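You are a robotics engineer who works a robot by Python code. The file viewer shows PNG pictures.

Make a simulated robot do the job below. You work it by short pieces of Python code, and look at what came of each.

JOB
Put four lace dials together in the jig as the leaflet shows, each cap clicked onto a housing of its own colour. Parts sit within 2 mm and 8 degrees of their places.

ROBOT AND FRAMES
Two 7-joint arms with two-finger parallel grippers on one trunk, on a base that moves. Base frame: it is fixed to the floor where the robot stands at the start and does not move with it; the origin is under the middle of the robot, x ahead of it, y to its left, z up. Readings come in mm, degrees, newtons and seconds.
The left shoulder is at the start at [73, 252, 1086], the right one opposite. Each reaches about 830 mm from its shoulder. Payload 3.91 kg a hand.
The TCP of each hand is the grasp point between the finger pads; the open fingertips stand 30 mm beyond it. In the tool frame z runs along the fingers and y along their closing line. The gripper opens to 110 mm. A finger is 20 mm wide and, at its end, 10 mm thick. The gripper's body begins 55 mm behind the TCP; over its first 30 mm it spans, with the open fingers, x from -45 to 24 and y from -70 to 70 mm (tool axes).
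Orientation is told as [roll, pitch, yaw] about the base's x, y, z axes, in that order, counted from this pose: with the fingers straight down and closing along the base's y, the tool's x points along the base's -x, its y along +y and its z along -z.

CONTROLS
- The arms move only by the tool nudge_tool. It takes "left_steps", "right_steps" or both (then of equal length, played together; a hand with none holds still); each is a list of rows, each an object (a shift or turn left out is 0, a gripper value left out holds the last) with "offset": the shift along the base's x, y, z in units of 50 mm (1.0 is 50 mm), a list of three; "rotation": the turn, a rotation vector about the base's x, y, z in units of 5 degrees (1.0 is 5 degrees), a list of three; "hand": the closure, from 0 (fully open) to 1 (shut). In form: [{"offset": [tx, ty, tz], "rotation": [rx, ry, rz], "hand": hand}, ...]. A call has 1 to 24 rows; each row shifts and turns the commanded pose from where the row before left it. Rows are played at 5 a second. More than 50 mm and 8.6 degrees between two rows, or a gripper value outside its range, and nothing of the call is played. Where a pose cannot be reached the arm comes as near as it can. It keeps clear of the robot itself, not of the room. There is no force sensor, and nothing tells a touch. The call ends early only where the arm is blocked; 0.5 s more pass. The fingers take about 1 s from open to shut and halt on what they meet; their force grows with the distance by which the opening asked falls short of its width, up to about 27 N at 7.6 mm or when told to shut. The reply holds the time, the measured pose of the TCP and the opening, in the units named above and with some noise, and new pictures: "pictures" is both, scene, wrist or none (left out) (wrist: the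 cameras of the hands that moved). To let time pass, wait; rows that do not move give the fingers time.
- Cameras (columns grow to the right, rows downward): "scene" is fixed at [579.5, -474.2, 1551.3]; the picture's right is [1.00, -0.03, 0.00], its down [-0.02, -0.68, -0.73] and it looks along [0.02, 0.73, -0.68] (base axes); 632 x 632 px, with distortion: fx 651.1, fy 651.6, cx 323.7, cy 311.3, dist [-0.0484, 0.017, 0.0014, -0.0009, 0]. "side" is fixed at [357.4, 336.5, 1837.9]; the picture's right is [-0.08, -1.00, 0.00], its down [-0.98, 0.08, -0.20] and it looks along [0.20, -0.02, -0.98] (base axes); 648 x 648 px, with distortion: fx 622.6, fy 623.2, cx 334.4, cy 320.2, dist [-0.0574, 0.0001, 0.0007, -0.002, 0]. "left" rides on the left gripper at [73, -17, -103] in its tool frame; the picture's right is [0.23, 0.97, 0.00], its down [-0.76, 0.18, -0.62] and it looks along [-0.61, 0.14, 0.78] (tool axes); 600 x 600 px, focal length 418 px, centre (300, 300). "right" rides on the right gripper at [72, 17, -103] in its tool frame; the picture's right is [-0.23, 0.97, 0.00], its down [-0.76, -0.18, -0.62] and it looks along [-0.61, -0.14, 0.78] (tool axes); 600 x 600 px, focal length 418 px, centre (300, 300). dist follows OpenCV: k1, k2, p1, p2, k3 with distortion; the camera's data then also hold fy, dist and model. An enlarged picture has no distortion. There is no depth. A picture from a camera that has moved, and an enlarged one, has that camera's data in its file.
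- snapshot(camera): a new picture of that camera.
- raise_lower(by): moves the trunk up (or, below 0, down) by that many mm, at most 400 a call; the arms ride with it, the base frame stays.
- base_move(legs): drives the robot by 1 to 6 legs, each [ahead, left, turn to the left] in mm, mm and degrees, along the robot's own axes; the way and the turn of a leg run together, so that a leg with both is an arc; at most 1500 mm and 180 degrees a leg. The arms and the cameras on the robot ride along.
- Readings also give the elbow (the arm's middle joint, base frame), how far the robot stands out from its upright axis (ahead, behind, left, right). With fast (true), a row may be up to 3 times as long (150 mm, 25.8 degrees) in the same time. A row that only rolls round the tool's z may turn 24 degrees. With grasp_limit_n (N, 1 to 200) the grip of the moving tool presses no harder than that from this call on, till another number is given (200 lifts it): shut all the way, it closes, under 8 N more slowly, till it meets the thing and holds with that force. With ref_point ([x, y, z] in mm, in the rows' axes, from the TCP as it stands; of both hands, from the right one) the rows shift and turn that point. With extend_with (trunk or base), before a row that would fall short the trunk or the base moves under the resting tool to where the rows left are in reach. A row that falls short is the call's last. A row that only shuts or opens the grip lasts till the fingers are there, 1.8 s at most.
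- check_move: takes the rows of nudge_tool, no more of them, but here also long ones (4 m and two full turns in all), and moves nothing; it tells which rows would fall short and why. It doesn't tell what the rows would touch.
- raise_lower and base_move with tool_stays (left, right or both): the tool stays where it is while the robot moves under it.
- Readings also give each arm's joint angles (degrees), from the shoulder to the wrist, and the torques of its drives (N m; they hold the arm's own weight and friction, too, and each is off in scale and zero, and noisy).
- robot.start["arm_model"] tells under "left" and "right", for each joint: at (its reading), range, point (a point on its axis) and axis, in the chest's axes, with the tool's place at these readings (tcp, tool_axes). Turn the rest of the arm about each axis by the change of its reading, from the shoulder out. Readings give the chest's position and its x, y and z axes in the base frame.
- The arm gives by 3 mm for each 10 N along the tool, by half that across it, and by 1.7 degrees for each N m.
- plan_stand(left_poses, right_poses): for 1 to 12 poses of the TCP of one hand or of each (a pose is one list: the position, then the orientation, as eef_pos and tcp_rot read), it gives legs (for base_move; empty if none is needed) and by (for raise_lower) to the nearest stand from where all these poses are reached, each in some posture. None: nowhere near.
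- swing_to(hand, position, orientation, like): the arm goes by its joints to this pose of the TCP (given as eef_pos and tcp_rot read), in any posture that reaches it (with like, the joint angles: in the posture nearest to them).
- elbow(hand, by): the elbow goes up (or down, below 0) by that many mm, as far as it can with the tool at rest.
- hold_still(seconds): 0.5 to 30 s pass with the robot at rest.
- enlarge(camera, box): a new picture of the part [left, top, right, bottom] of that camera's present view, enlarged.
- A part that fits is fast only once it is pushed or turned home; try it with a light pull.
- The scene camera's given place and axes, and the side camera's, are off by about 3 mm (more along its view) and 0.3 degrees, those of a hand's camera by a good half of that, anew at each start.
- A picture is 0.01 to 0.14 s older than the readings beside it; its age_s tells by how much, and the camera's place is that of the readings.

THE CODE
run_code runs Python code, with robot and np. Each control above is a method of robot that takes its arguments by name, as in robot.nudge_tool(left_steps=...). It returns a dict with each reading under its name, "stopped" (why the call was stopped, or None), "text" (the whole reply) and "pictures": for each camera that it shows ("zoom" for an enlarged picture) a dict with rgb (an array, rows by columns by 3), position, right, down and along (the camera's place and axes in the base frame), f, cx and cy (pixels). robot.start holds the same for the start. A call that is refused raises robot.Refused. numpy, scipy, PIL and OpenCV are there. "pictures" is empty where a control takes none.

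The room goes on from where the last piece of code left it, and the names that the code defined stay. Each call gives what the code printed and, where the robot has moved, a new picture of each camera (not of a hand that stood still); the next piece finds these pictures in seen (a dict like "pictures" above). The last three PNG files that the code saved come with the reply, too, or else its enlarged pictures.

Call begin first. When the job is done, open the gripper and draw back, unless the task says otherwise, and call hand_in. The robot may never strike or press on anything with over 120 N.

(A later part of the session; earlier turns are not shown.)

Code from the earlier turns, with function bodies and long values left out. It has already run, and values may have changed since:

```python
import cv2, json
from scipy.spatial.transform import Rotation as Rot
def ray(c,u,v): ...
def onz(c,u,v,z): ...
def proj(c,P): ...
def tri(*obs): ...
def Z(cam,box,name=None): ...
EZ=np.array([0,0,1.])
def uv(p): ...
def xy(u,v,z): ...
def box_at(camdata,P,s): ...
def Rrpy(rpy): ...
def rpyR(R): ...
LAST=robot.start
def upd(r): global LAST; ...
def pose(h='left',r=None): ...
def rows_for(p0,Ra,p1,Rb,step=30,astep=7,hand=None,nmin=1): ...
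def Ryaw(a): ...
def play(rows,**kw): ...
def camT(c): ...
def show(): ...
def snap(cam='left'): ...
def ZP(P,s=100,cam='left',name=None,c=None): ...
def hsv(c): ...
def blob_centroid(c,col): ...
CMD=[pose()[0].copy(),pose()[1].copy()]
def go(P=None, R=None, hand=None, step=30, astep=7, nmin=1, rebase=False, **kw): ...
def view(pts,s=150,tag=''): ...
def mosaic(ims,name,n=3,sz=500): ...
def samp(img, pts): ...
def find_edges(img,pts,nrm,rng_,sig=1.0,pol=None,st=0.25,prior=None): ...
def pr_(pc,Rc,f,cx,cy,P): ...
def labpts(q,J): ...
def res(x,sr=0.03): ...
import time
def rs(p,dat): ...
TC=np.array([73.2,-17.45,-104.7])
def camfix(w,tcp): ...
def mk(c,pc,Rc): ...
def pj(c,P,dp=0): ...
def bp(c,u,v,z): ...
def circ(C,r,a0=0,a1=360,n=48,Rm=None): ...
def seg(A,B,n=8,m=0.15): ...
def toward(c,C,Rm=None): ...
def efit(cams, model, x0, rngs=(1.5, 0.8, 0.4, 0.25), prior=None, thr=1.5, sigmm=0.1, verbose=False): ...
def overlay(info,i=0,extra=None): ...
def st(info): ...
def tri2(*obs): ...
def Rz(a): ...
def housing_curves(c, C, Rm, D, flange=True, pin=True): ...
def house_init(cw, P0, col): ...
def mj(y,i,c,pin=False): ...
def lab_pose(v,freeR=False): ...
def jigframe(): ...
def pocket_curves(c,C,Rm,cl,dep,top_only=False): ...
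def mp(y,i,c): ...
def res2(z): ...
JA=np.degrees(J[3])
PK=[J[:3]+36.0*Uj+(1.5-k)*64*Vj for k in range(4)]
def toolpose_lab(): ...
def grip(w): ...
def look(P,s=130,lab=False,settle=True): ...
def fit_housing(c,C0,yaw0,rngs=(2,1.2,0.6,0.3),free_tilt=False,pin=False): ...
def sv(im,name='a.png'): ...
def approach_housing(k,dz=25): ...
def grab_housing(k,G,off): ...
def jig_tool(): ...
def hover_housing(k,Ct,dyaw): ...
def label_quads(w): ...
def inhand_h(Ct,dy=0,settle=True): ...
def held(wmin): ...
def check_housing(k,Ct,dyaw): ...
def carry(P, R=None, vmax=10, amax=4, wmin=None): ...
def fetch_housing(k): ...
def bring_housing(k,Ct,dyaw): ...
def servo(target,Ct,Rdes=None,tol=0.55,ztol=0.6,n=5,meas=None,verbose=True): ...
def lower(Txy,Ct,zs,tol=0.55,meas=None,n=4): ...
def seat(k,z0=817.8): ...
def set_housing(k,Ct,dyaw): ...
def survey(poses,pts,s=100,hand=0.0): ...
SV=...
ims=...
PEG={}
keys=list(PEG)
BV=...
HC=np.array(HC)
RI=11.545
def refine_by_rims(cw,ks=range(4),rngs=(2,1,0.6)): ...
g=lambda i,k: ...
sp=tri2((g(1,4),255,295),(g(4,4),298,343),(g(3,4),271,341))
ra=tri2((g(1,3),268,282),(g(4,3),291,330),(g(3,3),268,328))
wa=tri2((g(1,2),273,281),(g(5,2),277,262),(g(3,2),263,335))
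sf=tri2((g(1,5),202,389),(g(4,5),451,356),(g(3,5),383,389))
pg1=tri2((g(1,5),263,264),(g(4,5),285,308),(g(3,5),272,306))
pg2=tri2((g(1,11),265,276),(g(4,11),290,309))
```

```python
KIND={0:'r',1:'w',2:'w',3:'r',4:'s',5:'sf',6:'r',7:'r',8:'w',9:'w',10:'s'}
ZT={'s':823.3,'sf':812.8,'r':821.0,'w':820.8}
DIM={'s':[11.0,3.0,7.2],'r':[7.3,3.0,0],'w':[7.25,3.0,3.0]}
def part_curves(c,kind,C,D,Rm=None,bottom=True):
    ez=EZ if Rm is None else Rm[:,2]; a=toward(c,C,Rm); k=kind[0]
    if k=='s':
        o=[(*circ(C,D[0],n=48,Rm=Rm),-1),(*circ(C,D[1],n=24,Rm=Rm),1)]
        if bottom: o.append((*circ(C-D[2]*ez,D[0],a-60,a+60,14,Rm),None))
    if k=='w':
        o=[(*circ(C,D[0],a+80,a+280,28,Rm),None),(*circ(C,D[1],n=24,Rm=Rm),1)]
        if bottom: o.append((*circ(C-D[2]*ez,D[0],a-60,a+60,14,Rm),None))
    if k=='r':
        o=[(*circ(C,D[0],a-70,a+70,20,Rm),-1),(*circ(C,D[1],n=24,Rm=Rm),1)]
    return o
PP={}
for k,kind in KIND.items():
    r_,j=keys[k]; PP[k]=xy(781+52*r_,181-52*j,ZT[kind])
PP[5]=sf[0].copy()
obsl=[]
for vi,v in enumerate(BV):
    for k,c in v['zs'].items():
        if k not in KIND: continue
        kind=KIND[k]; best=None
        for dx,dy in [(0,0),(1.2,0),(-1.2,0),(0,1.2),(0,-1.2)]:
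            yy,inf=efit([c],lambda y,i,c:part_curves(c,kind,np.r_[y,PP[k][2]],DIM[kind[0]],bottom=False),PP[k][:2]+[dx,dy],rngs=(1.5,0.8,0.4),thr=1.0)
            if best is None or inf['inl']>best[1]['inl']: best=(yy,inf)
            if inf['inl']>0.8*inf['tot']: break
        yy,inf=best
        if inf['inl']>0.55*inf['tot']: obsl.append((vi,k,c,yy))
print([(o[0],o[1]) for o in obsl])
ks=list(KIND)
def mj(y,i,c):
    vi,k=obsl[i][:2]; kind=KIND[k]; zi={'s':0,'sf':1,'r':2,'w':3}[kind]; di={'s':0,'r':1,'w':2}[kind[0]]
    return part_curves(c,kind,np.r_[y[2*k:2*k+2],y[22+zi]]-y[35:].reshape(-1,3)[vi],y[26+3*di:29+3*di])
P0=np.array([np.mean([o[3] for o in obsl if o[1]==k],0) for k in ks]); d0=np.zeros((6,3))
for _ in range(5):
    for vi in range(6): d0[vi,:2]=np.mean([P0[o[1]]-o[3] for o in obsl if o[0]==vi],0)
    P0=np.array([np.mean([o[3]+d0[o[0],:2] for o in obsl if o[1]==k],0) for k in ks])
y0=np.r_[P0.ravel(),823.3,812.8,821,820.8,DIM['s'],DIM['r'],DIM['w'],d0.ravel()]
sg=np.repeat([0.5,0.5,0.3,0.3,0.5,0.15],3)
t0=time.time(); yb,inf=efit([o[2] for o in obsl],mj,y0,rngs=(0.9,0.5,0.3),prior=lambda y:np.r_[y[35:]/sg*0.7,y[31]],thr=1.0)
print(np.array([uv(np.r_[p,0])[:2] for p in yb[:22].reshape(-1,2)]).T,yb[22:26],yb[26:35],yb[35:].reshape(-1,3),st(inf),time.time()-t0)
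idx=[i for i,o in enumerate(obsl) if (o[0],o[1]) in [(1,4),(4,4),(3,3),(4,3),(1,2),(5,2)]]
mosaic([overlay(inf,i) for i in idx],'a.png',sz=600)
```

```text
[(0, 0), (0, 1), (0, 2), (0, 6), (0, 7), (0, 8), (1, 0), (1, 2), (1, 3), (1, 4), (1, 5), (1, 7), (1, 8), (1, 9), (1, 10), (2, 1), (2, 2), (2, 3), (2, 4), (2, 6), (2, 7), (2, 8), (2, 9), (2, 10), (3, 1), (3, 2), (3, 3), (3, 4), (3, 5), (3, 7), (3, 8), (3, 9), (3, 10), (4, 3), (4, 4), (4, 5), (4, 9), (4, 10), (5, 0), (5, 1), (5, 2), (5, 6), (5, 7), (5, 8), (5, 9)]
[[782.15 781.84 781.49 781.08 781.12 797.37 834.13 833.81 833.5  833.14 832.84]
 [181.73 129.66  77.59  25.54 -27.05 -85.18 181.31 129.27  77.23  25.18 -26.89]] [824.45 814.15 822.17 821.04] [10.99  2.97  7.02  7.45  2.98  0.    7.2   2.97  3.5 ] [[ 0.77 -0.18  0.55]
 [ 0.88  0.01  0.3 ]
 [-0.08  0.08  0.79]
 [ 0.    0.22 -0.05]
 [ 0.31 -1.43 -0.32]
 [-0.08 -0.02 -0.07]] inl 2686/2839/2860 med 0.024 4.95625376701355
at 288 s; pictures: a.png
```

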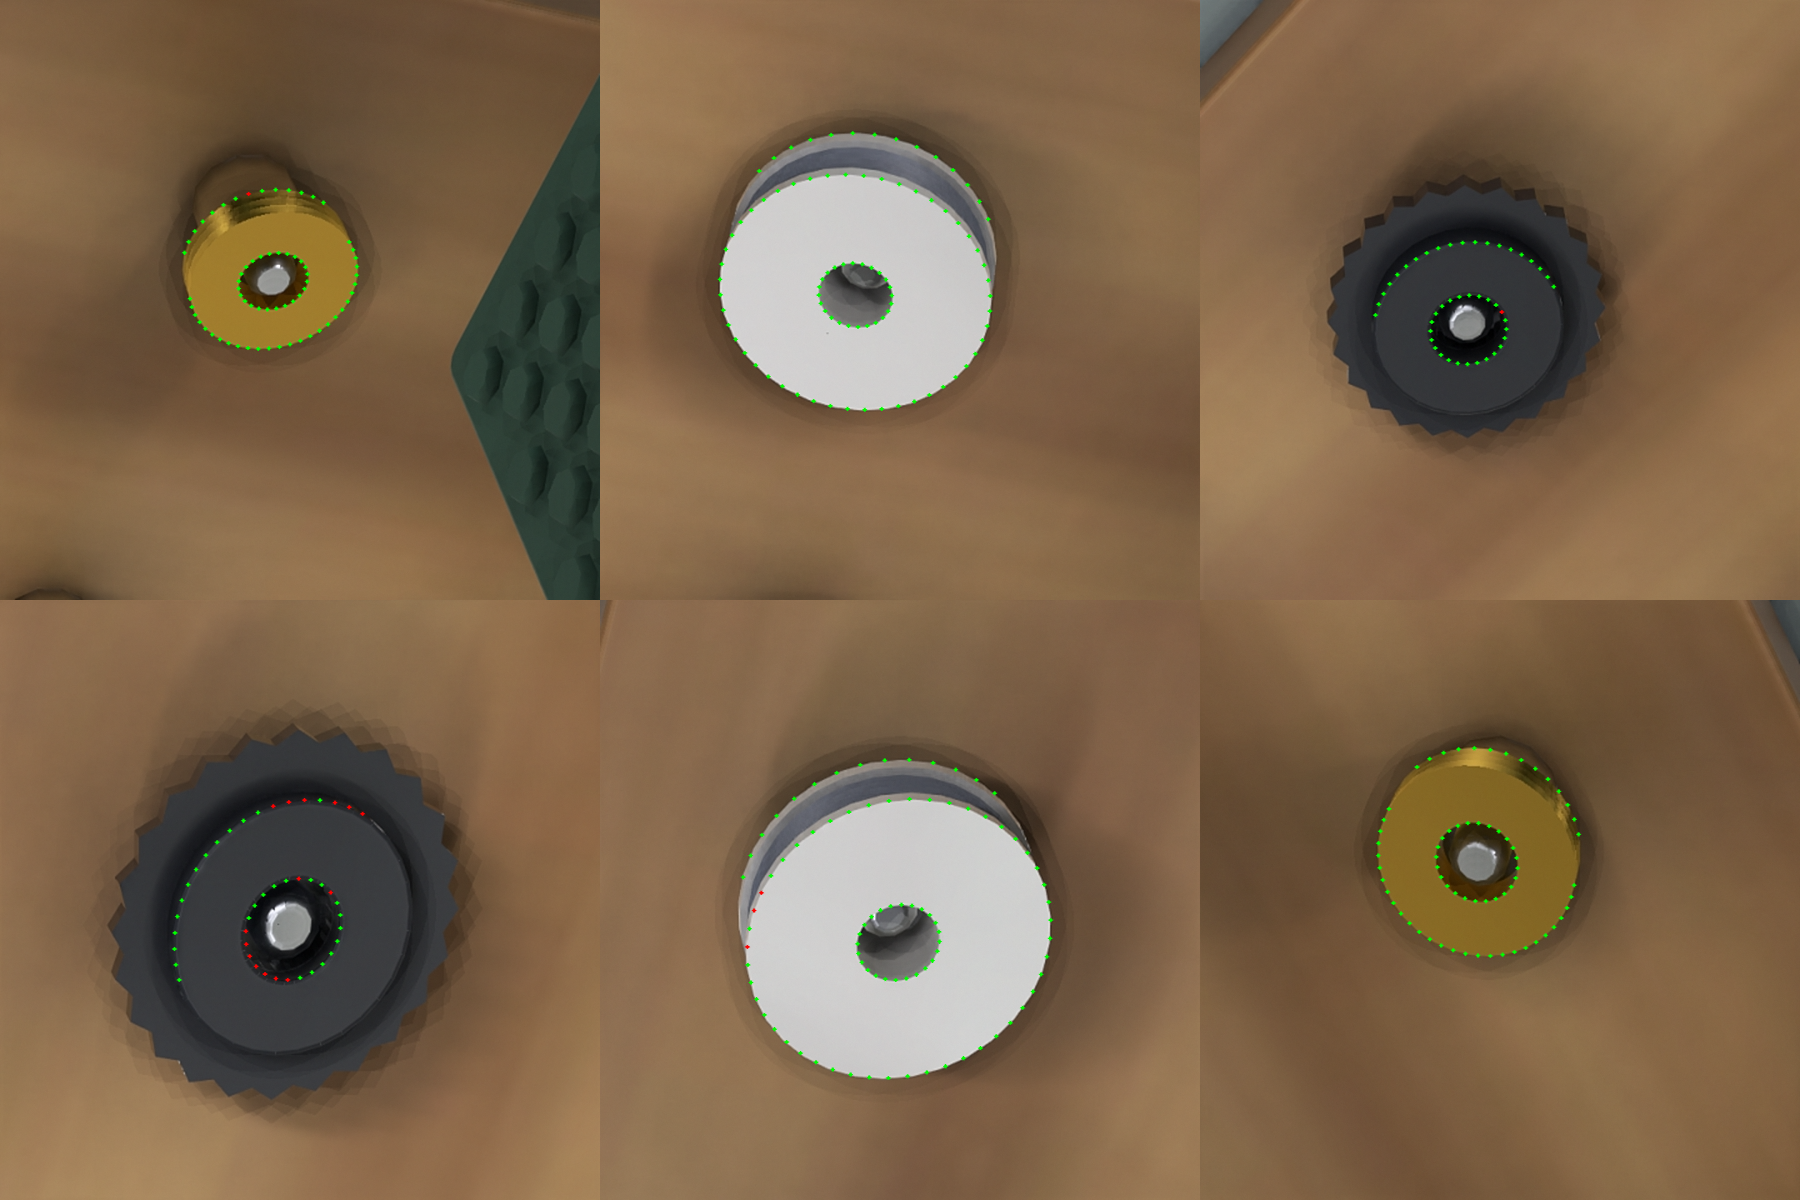

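```python
ZT={'s':824.45,'sf':814.15,'r':822.1,'w':821.04}; DIM={'s':[10.99,2.97,7.0],'r':[7.45,2.98,4.6],'w':[7.2,2.97,3.5]}
for k in KIND: PP[k]=np.r_[yb[2*k:2*k+2],ZT[KIND[k]]]
def Rxy(a,b): return Rot.from_rotvec(np.radians([a,b,0])).as_matrix()
def fit_part(c,kind,C0,tilt=False,zs=1.5,rngs=(1.5,0.8,0.4,0.25),t0=(0,0),ts=3):
    best=None
    for dx,dy in [(0,0),(1.2,0),(-1.2,0),(0,1.2),(0,-1.2),(2,2),(-2,2),(2,-2),(-2,-2)]:
        if tilt: yy,inf=efit([c],lambda y,i,c:part_curves(c,kind,y[:3],DIM[kind[0]],Rxy(*y[3:5])),np.r_[C0+[dx,dy,0],t0],rngs=rngs,thr=1.0,prior=lambda y:np.r_[(y[2]-C0[2])/zs,(y[3:]-t0)/ts])
        else: yy,inf=efit([c],lambda y,i,c:part_curves(c,kind,y[:3],DIM[kind[0]]),C0+[dx,dy,0],rngs=rngs,thr=1.0,prior=lambda y:np.r_[(y[2]-C0[2])/zs])
        if best is None or inf['inl']>best[1]['inl']: best=(yy,inf)
        if inf['inl']>0.72*inf['tot']: break
    return best
def istep(d): # whole-millimetre step
    d=np.round(d)
    if np.any(d!=0): go(CMD[0]+d)
    return d
def line_up(k,depth,opening,yaw=None,zs=1.5):
    kind=KIND[k]; C=PP[k]; G=C+[0,0,30-depth]; yaw=JA if yaw is None else yaw
    go(np.r_[CMD[0][:2],max(CMD[0][2],880)],step=15); go(np.r_[C[:2],880],Ryaw(yaw),hand=grip(opening)); 
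    up=depth+5
    go(G+[0,0,up],step=12)
    for it in range(3):
        c=look(C,100); yy,inf=fit_part(c,kind,C,zs=zs); e=yy[:3]+(G-C)+[0,0,up]-c['tool']; print('above',e,st(inf),rpyR(c['R']))
        if inf['inl']<0.55*inf['tot'] or np.linalg.norm(e)>5: return None,inf
        if np.abs(e).max()<1.0: break
        istep(e)
    go(CMD[0]+np.round(e*[1,1,1]+[0,0,-up]),step=4)
    for it in range(3):
        c=look(C,100); yy,inf=fit_part(c,kind,C,zs=zs); e=yy[:3]+(G-C)-c['tool']; print('at grip',e,st(inf))
        if inf['inl']<0.55*inf['tot'] or np.linalg.norm(e)>3: return None,inf
        if np.abs(e).max()<0.6 or it==2: break
        istep(e)
    return e,inf
e,inf=line_up(4,5.0,32); sv(overlay(inf)); ZP(PP[4],104,'scene',name='b.png')
```

```text
!! off by [-5.33  8.24  4.7 ] ['left hand out of reach, approached as far as the arm can: row 8 (row 8: joint 2 at its end (1 is at the shoulder); short by 8.0 mm and 3.0 degrees)']
!! off by [-5.03  8.64  3.15] []
above [ 5.44 -8.47 -3.16] inl 68/71/86 med 0.009 [-0.34 -0.06 19.84]
at 292 s; pictures: scene, left, side, a.png, b.png
```

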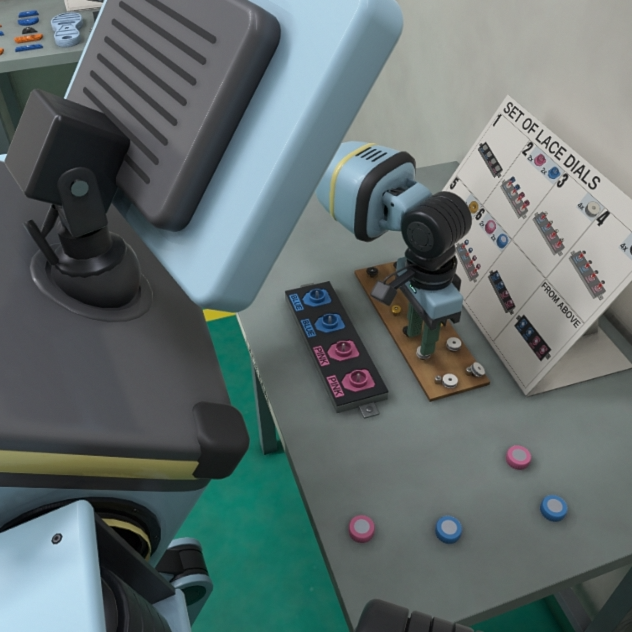

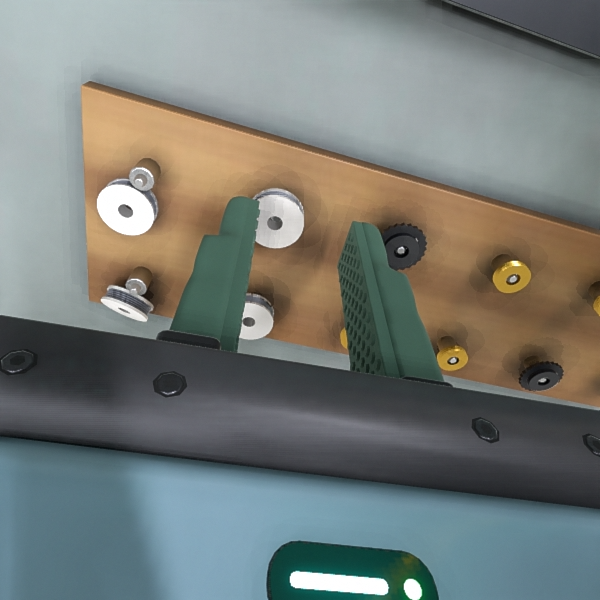

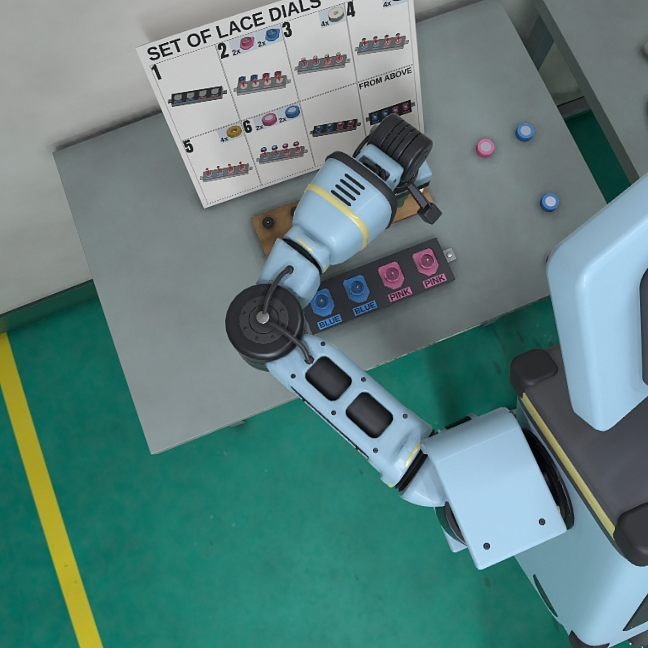

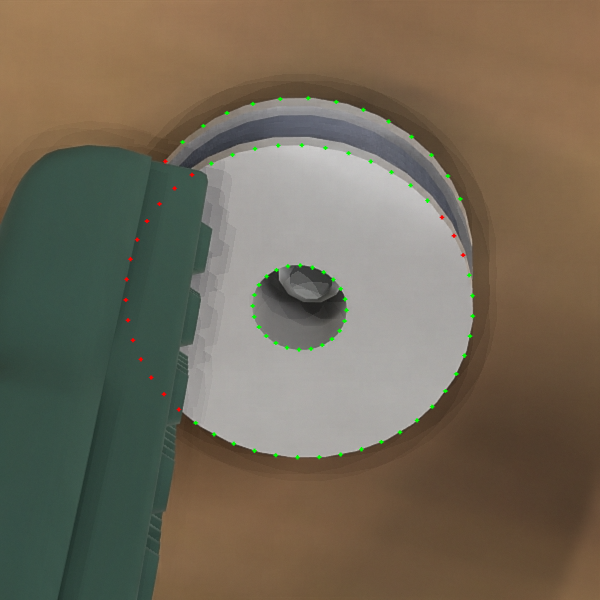

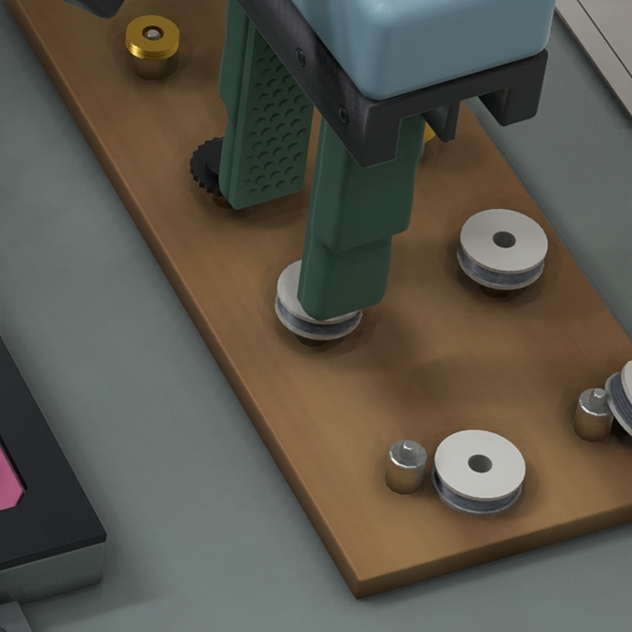

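```python
class Short(Exception): pass
def rebase():
    upd(robot.hold_still(seconds=0.5)); w=snap(); pc,Rc,R=camfix(w,pose()); CMD[0],CMD[1]=pc-R@TC,R
def play(rows,**kw):
    for i in range(0,len(rows),24):
        r=upd(robot.nudge_tool(left_steps=rows[i:i+24],**kw))
        msg=[l for l in r['text'].split('\n') if 'out of reach' in l or 'short by' in l or 'blocked' in l]
        if r['stopped'] or msg:
            rebase(); raise Short(str(r['stopped'])+str(msg))
    return r
rebase(); go(CMD[0]+[-10,25,50],step=15)
r=upd(robot.base_move(legs=[[-10,-120,-6]])); print(r['text']); rebase()
def chk(P,R):
    dp=np.asarray(P)-CMD[0]; rv=np.degrees(Rot.from_matrix(R@CMD[1].T).as_rotvec())
    return robot.check_move(left_steps=[{'offset':[float(x) for x in dp/50],'rotation':[float(x) for x in rv/5]}])['text']
for u,v in [(781,-27),(797,-85),(850,-80),(833,181),(667,146),(667,-46)]: print(u,v,chk(xy(u,v,845),Ryaw(JA)))
```

```text
clock: 296.1
left_eef_pos: [790.0, 70.0, 914.9]
left_tcp_rot: [-0.4, -0.1, 13.8]
left_gripper_width: 31.9
left_joint angles: [-53.7, 143.0, 83.3, 96.5, 94.7, -86.1, 61.7]
left_joint torques: [16.46, -0.86, 7.58, -1.43, -0.1, 0.04, 0.15]
left_elbow: [560.6, 280.5, 1121.5]
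right_eef_pos: [610.7, -540.6, 1048.6]
right_tcp_rot: [0.1, 0.0, 11.1]
right_gripper_width: 110.0
right_joint angles: [138.1, 97.2, -69.2, 143.1, -58.6, 113.9, -127.7]
right_joint torques: [4.18, -2.79, 3.47, -1.98, -0.04, 0.01, 0.04]
right_elbow: [462.8, -773.0, 1100.3]
trunk travel left (down, up): [-358.0, 156.0]
robot x, y, heading: [297.8, -211.3, 11.1]
stands out: [589.0, 304.0, 498.0, 656.0]
chest position: [350.1, -198.7, 1104.7]
chest axes: [[0.8485, 0.1658, -0.5026], [-0.1916, 0.9815, 0.0003], [0.4933, 0.096, 0.8645]]
781 -27 every row is in reach
797 -85 every row is in reach
850 -80 every row is in reach
833 181 every row is in reach
667 146 every row is in reach
667 -46 every row is in reach
at 297 s; pictures: scene, right, left, side
```

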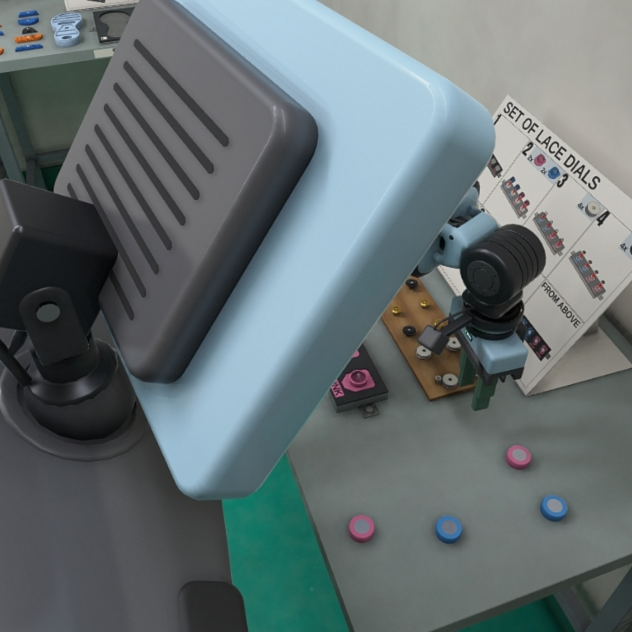

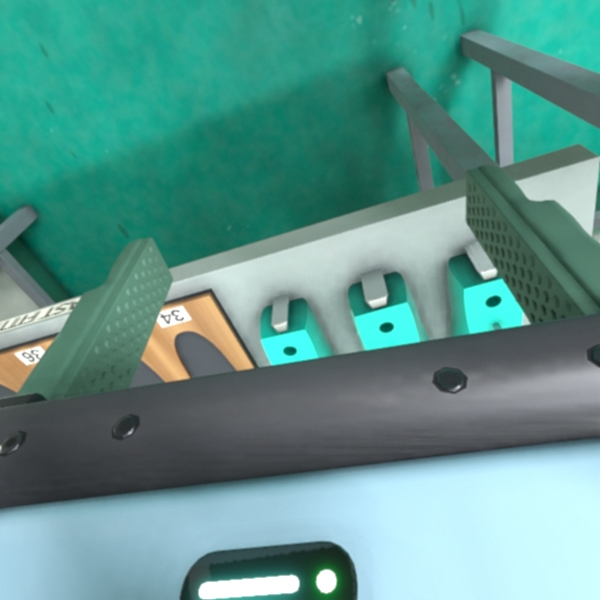

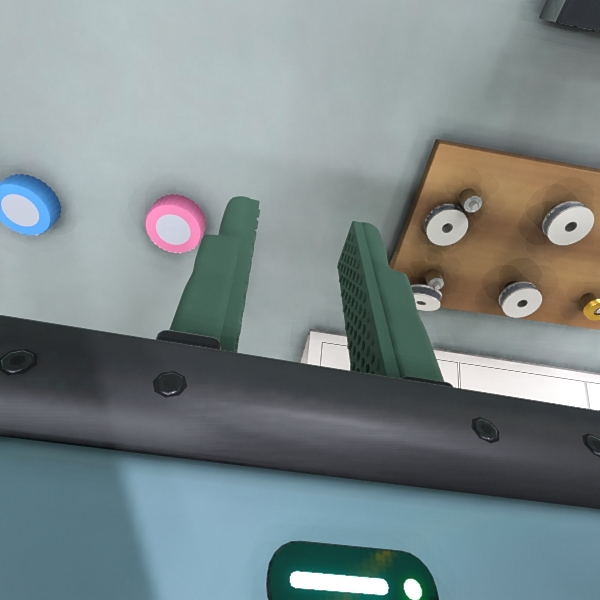

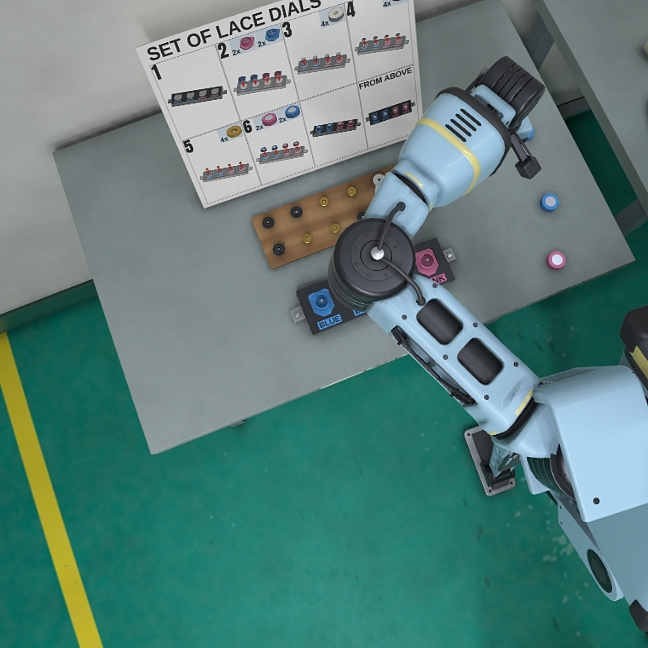

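```python
e,inf=line_up(4,5.0,32); sv(overlay(inf)); ZP(PP[4],104,'scene',name='b.png'); print(LAST['left_joint angles'])
```

```text
above [-0.76 -0.61  0.63] inl 81/84/86 med 0.010 [-0.09  0.   16.97]
at grip [ 0.19  0.68 -0.09] inl 79/83/86 med 0.010
at grip [ 0.16  0.72 -0.14] inl 80/82/86 med 0.009
at grip [ 0.12 -0.39 -0.23] inl 79/83/86 med 0.011
[-49.5, 125.7, 69.4, 99.0, 93.7, -76.5, 49.2]
at 303 s; pictures: scene, left, side, a.png, b.png
```

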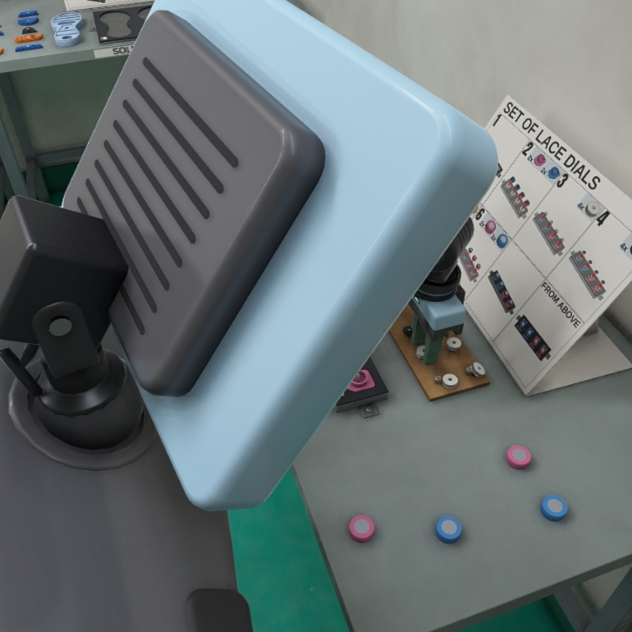

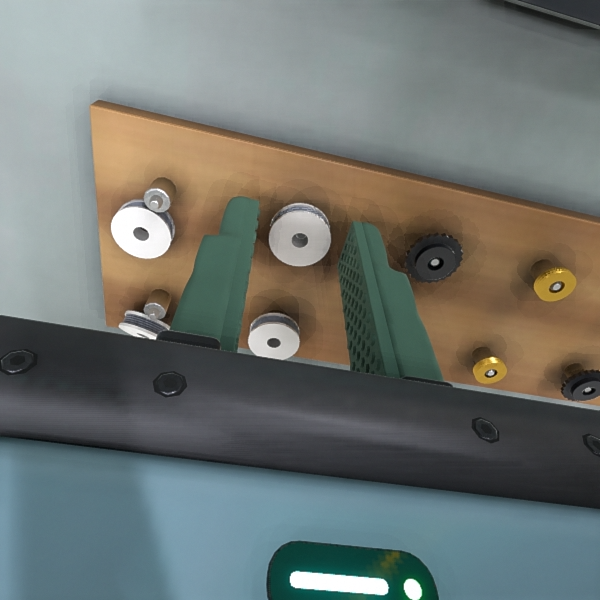

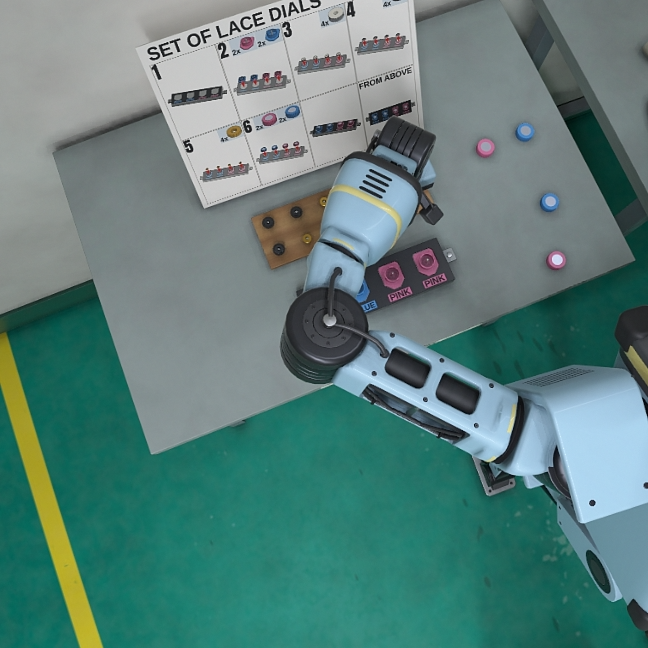

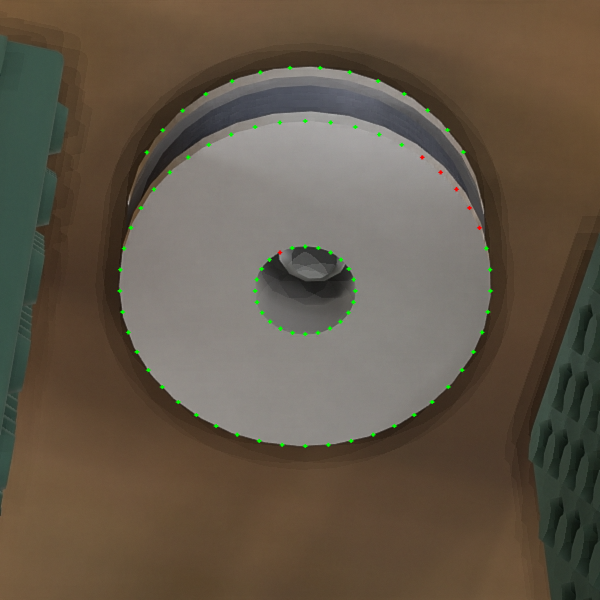

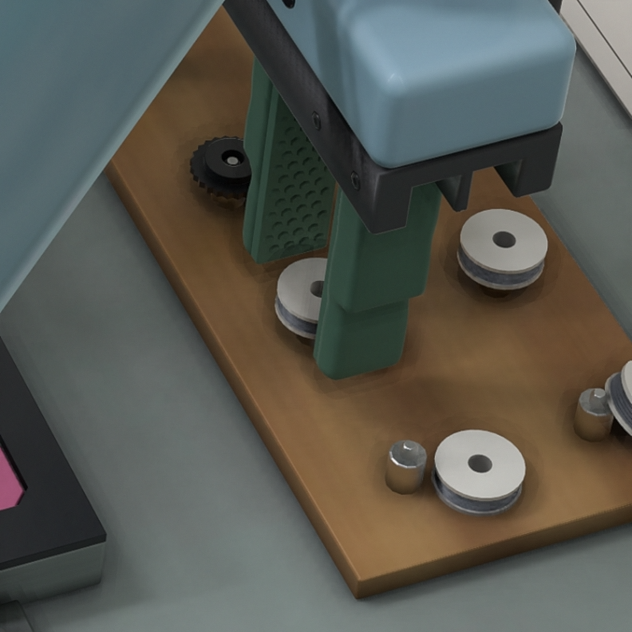

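```python
def inhand(kind,Ct,tilt=True,t0=(0,0),ts=3,quiet=False):
    c=look(CMD[0]+CMD[1]@Ct,100); C0=c['tool']+c['R']@Ct
    yy,inf=fit_part(c,kind,C0,tilt=tilt,t0=t0,ts=ts)
    Ct=c['R'].T@(yy[:3]-c['tool']); nt=c['R'].T@(Rxy(*yy[3:5])[:,2] if tilt else EZ)
    if not quiet: print('t',LAST['clock'],'w',LAST['left_gripper_width'],'in hand',Ct,'tilt',yy[3:],st(inf))
    return Ct,nt,inf
go(hand=1.0,grasp_limit_n=12)
Ct,nt,inf=inhand('s',np.array([0,0,25.]))
carry(CMD[0]+[0,0,2],vmax=2); Ct,nt,inf=inhand('s',Ct)
upd(robot.hold_still(seconds=2)); Ct,nt,inf=inhand('s',Ct)
carry(CMD[0]+[0,0,5],vmax=3); Ct,nt,inf=inhand('s',Ct)
sv(overlay(inf))
```

```text
t 304.2 w 21.8 in hand [ 0.04 -0.08 25.06] tilt [0.49 0.44] inl 69/71/86 med 0.012
t 305.9 w 21.8 in hand [ 0.04 -0.05 25.61] tilt [ 2.04 -3.23] inl 56/70/86 med 0.052
t 308.4 w 21.8 in hand [ 0.04 -0.05 25.63] tilt [ 2.03 -3.23] inl 55/70/86 med 0.054
t 310.2 w 21.8 in hand [ 0.05 -0.07 25.06] tilt [0.48 0.33] inl 62/68/86 med 0.011
at 310 s; pictures: scene, left, side, a.png
```

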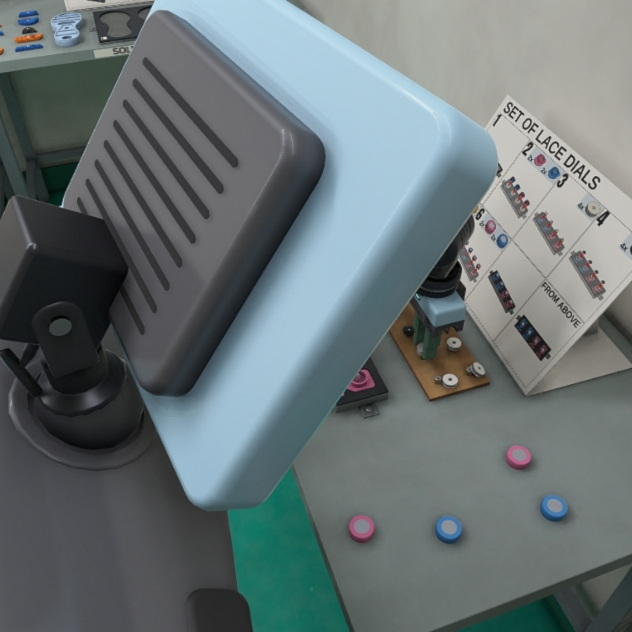

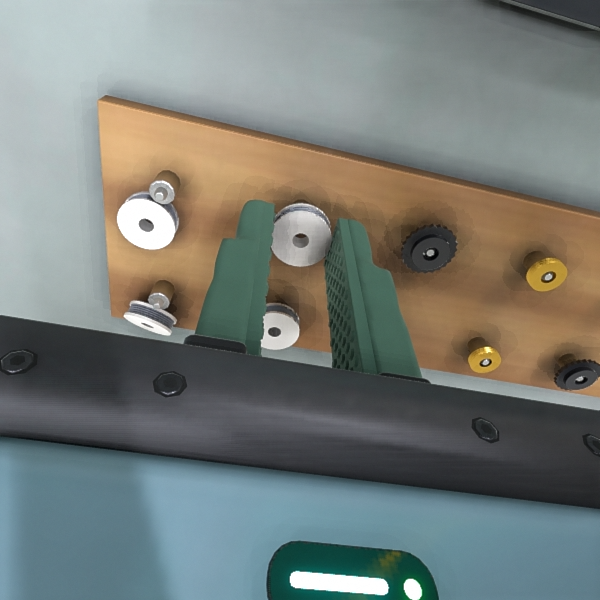

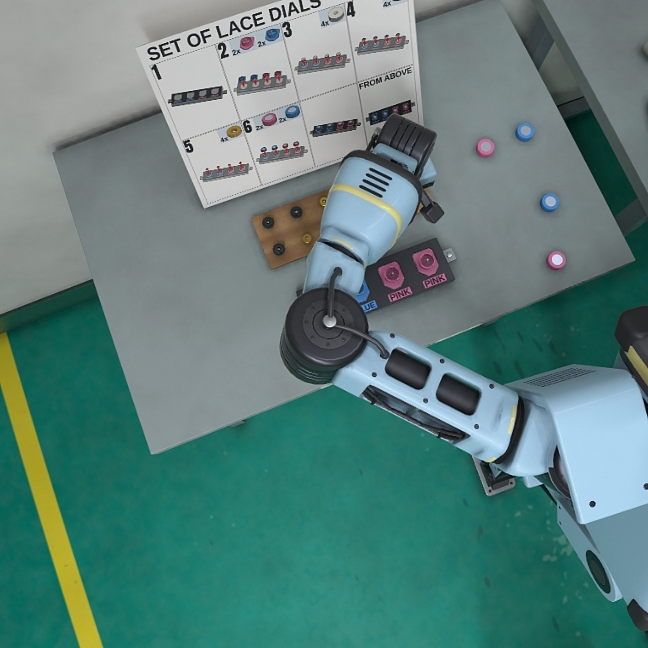

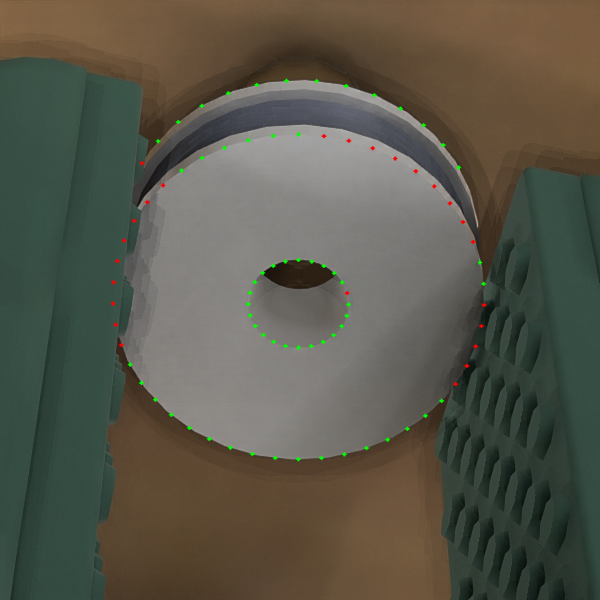

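```python
def part_curves(c,kind,C,D,Rm=None,bottom=True):
    ez=EZ if Rm is None else Rm[:,2]; a=toward(c,C,Rm); k=kind[0]
    if k=='s':
        o=[(*circ(C,D[0],a+85,a+275,30,Rm),None),(*circ(C,D[1],n=24,Rm=Rm),1),(*circ(C-1.2*ez,D[0],a-55,a+55,16,Rm),-1)]
        if bottom: o.append((*circ(C-D[2]*ez,D[0],a-60,a+60,16,Rm),None))
    if k=='w':
        o=[(*circ(C,D[0],a+80,a+280,28,Rm),None),(*circ(C,D[1],n=24,Rm=Rm),1)]
        if bottom: o.append((*circ(C-D[2]*ez,D[0],a-60,a+60,14,Rm),None))
    if k=='r':
        o=[(*circ(C,D[0],a-70,a+70,20,Rm),-1),(*circ(C,D[1],n=24,Rm=Rm),1)]
    return o
def fine(target,Cb,tol=0.22,ztol=0.55,n=7,yaw=None,meas=None,maxt=0.9,first=None,verbose=True):
    # bring tool point Cb to target; whole mm by shifting, the rest by a slight lean
    meas=meas or jig_tool; L=Cb[2]
    for it in range(n):
        p,R=meas(); e=target-(p+R@Cb); d=R[:,2]   # finger direction
        lean=d[:2]*L
        if verbose: print('   z %.1f'%target[2],'err',e,'lean',np.degrees(d[:2]))
        if (np.linalg.norm(e[:2])<tol and abs(e[2])<ztol) or it==n-1: break
        if np.linalg.norm(e[:2])>5 or abs(e[2])>8: raise Short('too far off')
        want=lean+e[:2]; lim=np.radians(maxt)*L
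        tr=np.where(np.abs(want)>lim,np.round(want+np.sign(want)*0.01),0)
        dl=(want-tr-lean)/L
        rv=np.degrees(np.array([dl[1],-dl[0],0])); rv=np.round(rv*2)/2
        if np.linalg.norm(e[:2])<tol: tr=tr*0; rv=rv*0
        dz=np.round(e[2]) if abs(e[2])>=ztol else 0
        if not(np.any(tr) or np.any(rv) or dz): 
            if np.linalg.norm(e[:2])<tol*1.3: break
            rv=np.degrees(np.array([dl[1],-dl[0],0]))
        go(CMD[0]+np.r_[tr,dz],Rot.from_rotvec(np.radians(rv)).as_matrix()@CMD[1])
    return e
def bring(k,Cb,z,wmin,zc=869):
    Rd=Ryaw(JA); T=np.r_[HC[k][:2],z]
    if not carry(np.r_[CMD[0][:2],zc],vmax=6,wmin=wmin): raise Short('lost')
    if not carry(np.r_[(T-Rd@Cb)[:2],zc],Rd,wmin=wmin): raise Short('lost')
    p,R=jig_tool(); e=T-(p+R@Cb); print('arrive',e)
    istep(e)
def rimview(k,s=130,extra=None):
    c=look(HC[k],s,lab=True,settle=False)
    im=np.ascontiguousarray(c['rgb'].copy())
    for p in pj(c,circ(HC[k],RI)[0]): cv2.circle(im,tuple(np.round((p-0.5)*8).astype(int).tolist()),12,(255,255,0),-1,cv2.LINE_AA,3)
    return im
Ct,nt,inf=inhand('s',Ct)
Cb=Ct+[0,0,7.0]
bring(3,Cb,835.3,18)
Ct,nt,inf=inhand('s',Ct); Cb=Ct+[0,0,7.0]
fine(np.r_[HC[3][:2],835.0],Cb)
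mosaic([overlay(inf),rimview(3)],'a.png',n=2,sz=600)
```

```text
t 310.7 w 21.8 in hand [ 0.03 -0.07 25.09] tilt [0.55 0.38] inl 73/77/86 med 0.011
arrive [-1.52 -0.46 -0.65]
t 316.8 w 21.8 in hand [ 0.06 -0.08 25.03] tilt [0.55 0.4 ] inl 74/75/86 med 0.010
   z 835.0 err [ 0.49 -0.49  0.06] lean [-0.01 -0.03]
   z 835.0 err [ 0.49  0.49 -1.11] lean [1.17 0.97]
   z 835.0 err [-0.53 -0.42  0.02] lean [ 0.03 -0.05]
   z 835.0 err [ 0.47 -0.5  -0.11] lean [ 1.08 -0.59]
   z 835.0 err [0.41 0.51 0.03] lean [0.01 0.47]
   z 835.0 err [ 0.5  -0.52 -0.07] lean [ 0.61 -0.54]
   z 835.0 err [-0.52  0.53 -0.1 ] lean [-0.34  0.53]
at 323 s; pictures: scene, left, side, a.png
```

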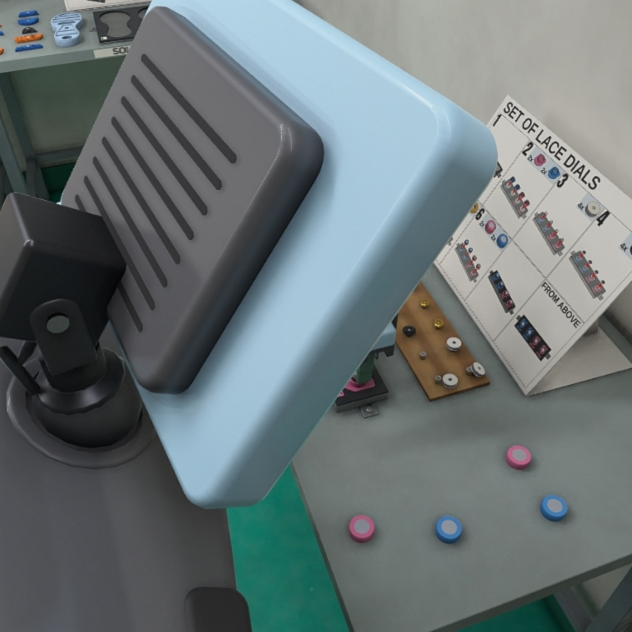

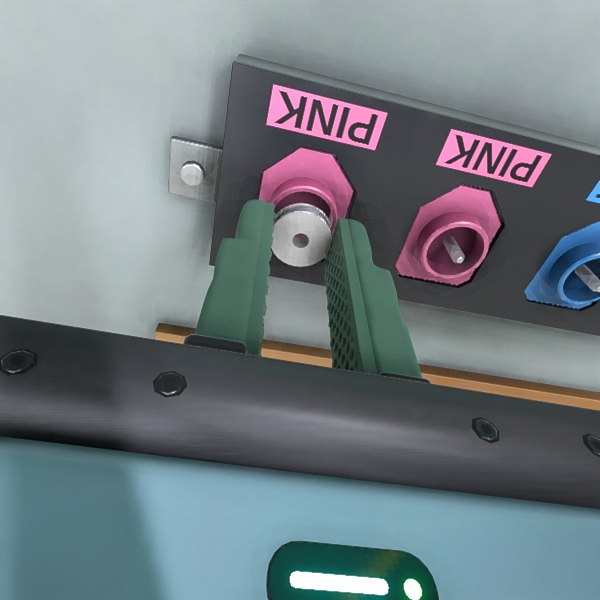

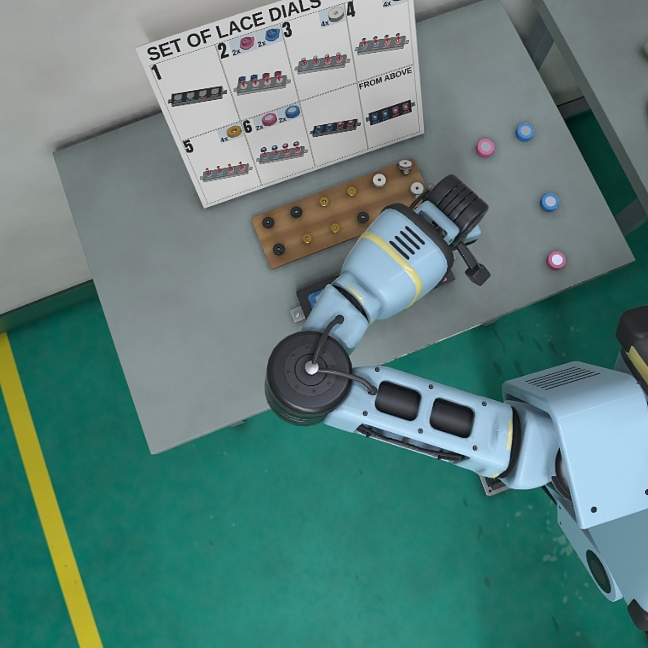

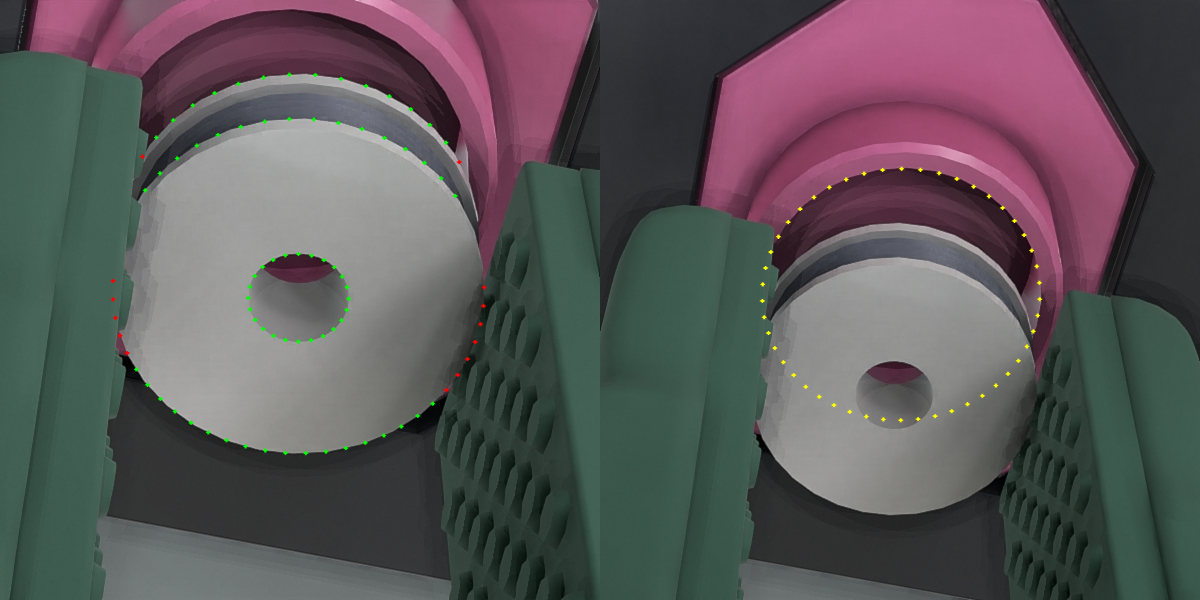

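```python
go(CMD[0]+[0,0,2],Ryaw(JA))
def tipnow():
    p,R=jig_tool(); return p+R@Cb-np.r_[HC[3][:2],835],rpyR(R)
c0=CMD[0].copy(); print(*tipnow())
for d in [(.25,0,0)]*5+[(0,.25,0)]*5+[(-1.25,-1.25,0)]:
    go(CMD[0]+d); print(CMD[0]-c0,*tipnow())
print('yaw')
for a in (10,20,-10,-20,0):
    go(R=Ryaw(JA+a)); print(a,*tipnow())
print('elbow')
for by in (-10,10):
    upd(robot.elbow(hand='left',by=by)); print(by,*tipnow())
    go(CMD[0]+[1,0,0]); print(*tipnow()); go(CMD[0]+[-1,0,0]); print(*tipnow())
```

```text
[ 1.47 -0.56  1.16] [-0.1  -0.04 16.93]
[0.25 0.   0.  ] [ 1.48 -0.55  1.11] [-0.08 -0.03 16.94]
[0.5 0.  0. ] [ 1.5  -0.57  1.1 ] [-0.09 -0.03 16.93]
[0.75 0.   0.  ] [ 1.48 -0.58  1.12] [-0.09 -0.03 16.93]
[1. 0. 0.] [ 1.48 -0.55  1.12] [-0.09 -0.03 16.94]
[1.25 0.   0.  ] [ 1.49 -0.56  1.12] [-0.09 -0.03 16.93]
[1.25 0.25 0.  ] [ 1.49 -0.56  1.11] [-0.09 -0.03 16.93]
[1.25 0.5  0.  ] [ 1.49 -0.55  1.12] [-0.09 -0.03 16.94]
[1.25 0.75 0.  ] [ 1.48 -0.58  1.13] [-0.09 -0.03 16.93]
[1.25 1.   0.  ] [ 1.49 -0.56  1.13] [-0.09 -0.03 16.94]
[1.25 1.25 0.  ] [ 1.49 -0.57  1.12] [-0.09 -0.03 16.93]
[0. 0. 0.] [ 0.48 -1.51  1.1 ] [-0.06 -0.03 16.97]
yaw
10 [ 1.35 -1.52  1.57] [-0.08 -0.1  26.66]
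20 [ 0.66 -1.46  1.26] [-0.08 -0.07 36.76]
-10 [ 1.05 -1.18  0.98] [-0.06  0.37  6.9 ]
-20 [ 0.97 -1.22  1.13] [-0.05 -0.04 -3.03]
0 [ 1.2  -1.1   1.72] [-0.11 -0.1  16.8 ]
elbow
-10 [ 1.17 -1.08  1.7 ] [-0.11 -0.08 16.78]
[ 2.2  -1.16  1.63] [-0.06 -0.17 16.8 ]
[ 1.16 -1.13  0.61] [-0.11 -0.04 16.76]
10 [ 1.2  -1.18  0.61] [-0.08 -0.04 16.75]
[ 2.25 -1.15  1.61] [-0.07 -0.05 16.8 ]
[ 1.22 -0.15  1.64] [-0.06 -0.11 16.8 ]
at 347 s; pictures: scene, side
```

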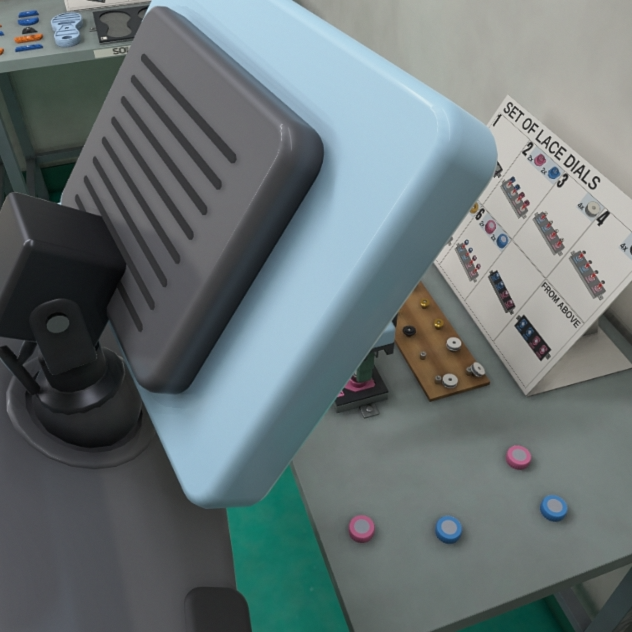

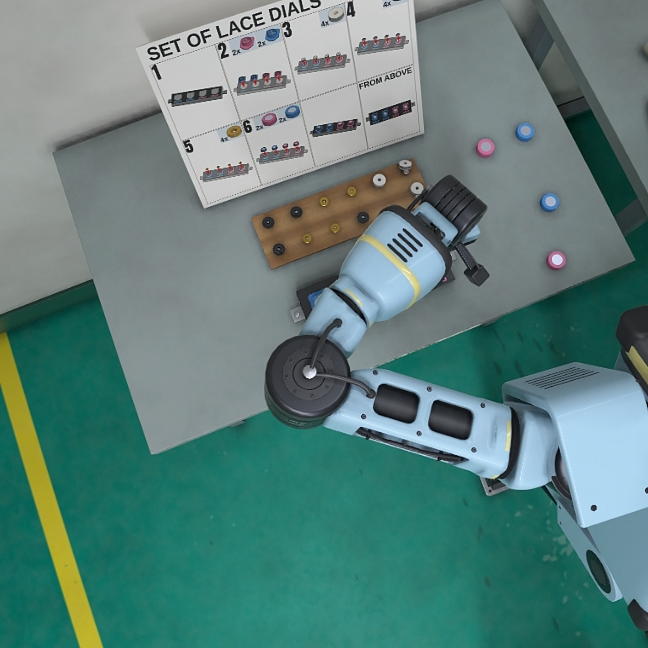

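```python
def level(R):  # rotation that levels the tool, keeping its yaw
    return Ryaw(rpyR(R)[2])@R.T
def fine(target,Cb,tol=0.27,ztol=0.55,n=30,yaw=None,meas=None,zf=None,verbose=True):
    meas=meas or jig_tool; yaw=JA if yaw is None else yaw; sgn=1; log=[]
    for it in range(n):
        p,R=meas(); e=target-(p+R@Cb); f=e-np.round(e); log.append(e.round(2).tolist())
        good=np.linalg.norm(f[:2])<tol*(1+0.02*it) and (zf is None or abs(f[2])<zf*(1+0.03*it))
        if good and np.abs(e).max()<ztol: break
        if it==n-1: print('NOT converged'); break
        if np.linalg.norm(e[:2])>5 or abs(e[2])>8: raise Short('too far off '+str(e))
        if good: go(CMD[0]+np.round(e))
        else:
            sgn=1 if rpyR(R)[2]<yaw else -1
            go(CMD[0]+e*(np.abs(e)>0.45),Ryaw(yaw+sgn*4.5))
    if verbose: print('fine',len(log),log[-4:],'rpy',rpyR(R))
    return e
go(R=Ryaw(JA))
Ct,nt,inf=inhand('s',Ct); Cb=Ct+[0,0,7.0]
e=fine(np.r_[HC[3][:2],836.2],Cb)
sv(rimview(3))
```

```text
t 347.6 w 21.8 in hand [ 0.05 -0.08 25.05] tilt [0.52 0.26] inl 75/76/86 med 0.011
fine 2 [[-1.25, 0.13, -0.4], [-0.22, 0.06, -0.18]] rpy [-0.03  0.   21.12]
at 349 s; pictures: scene, left, side, a.png
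```

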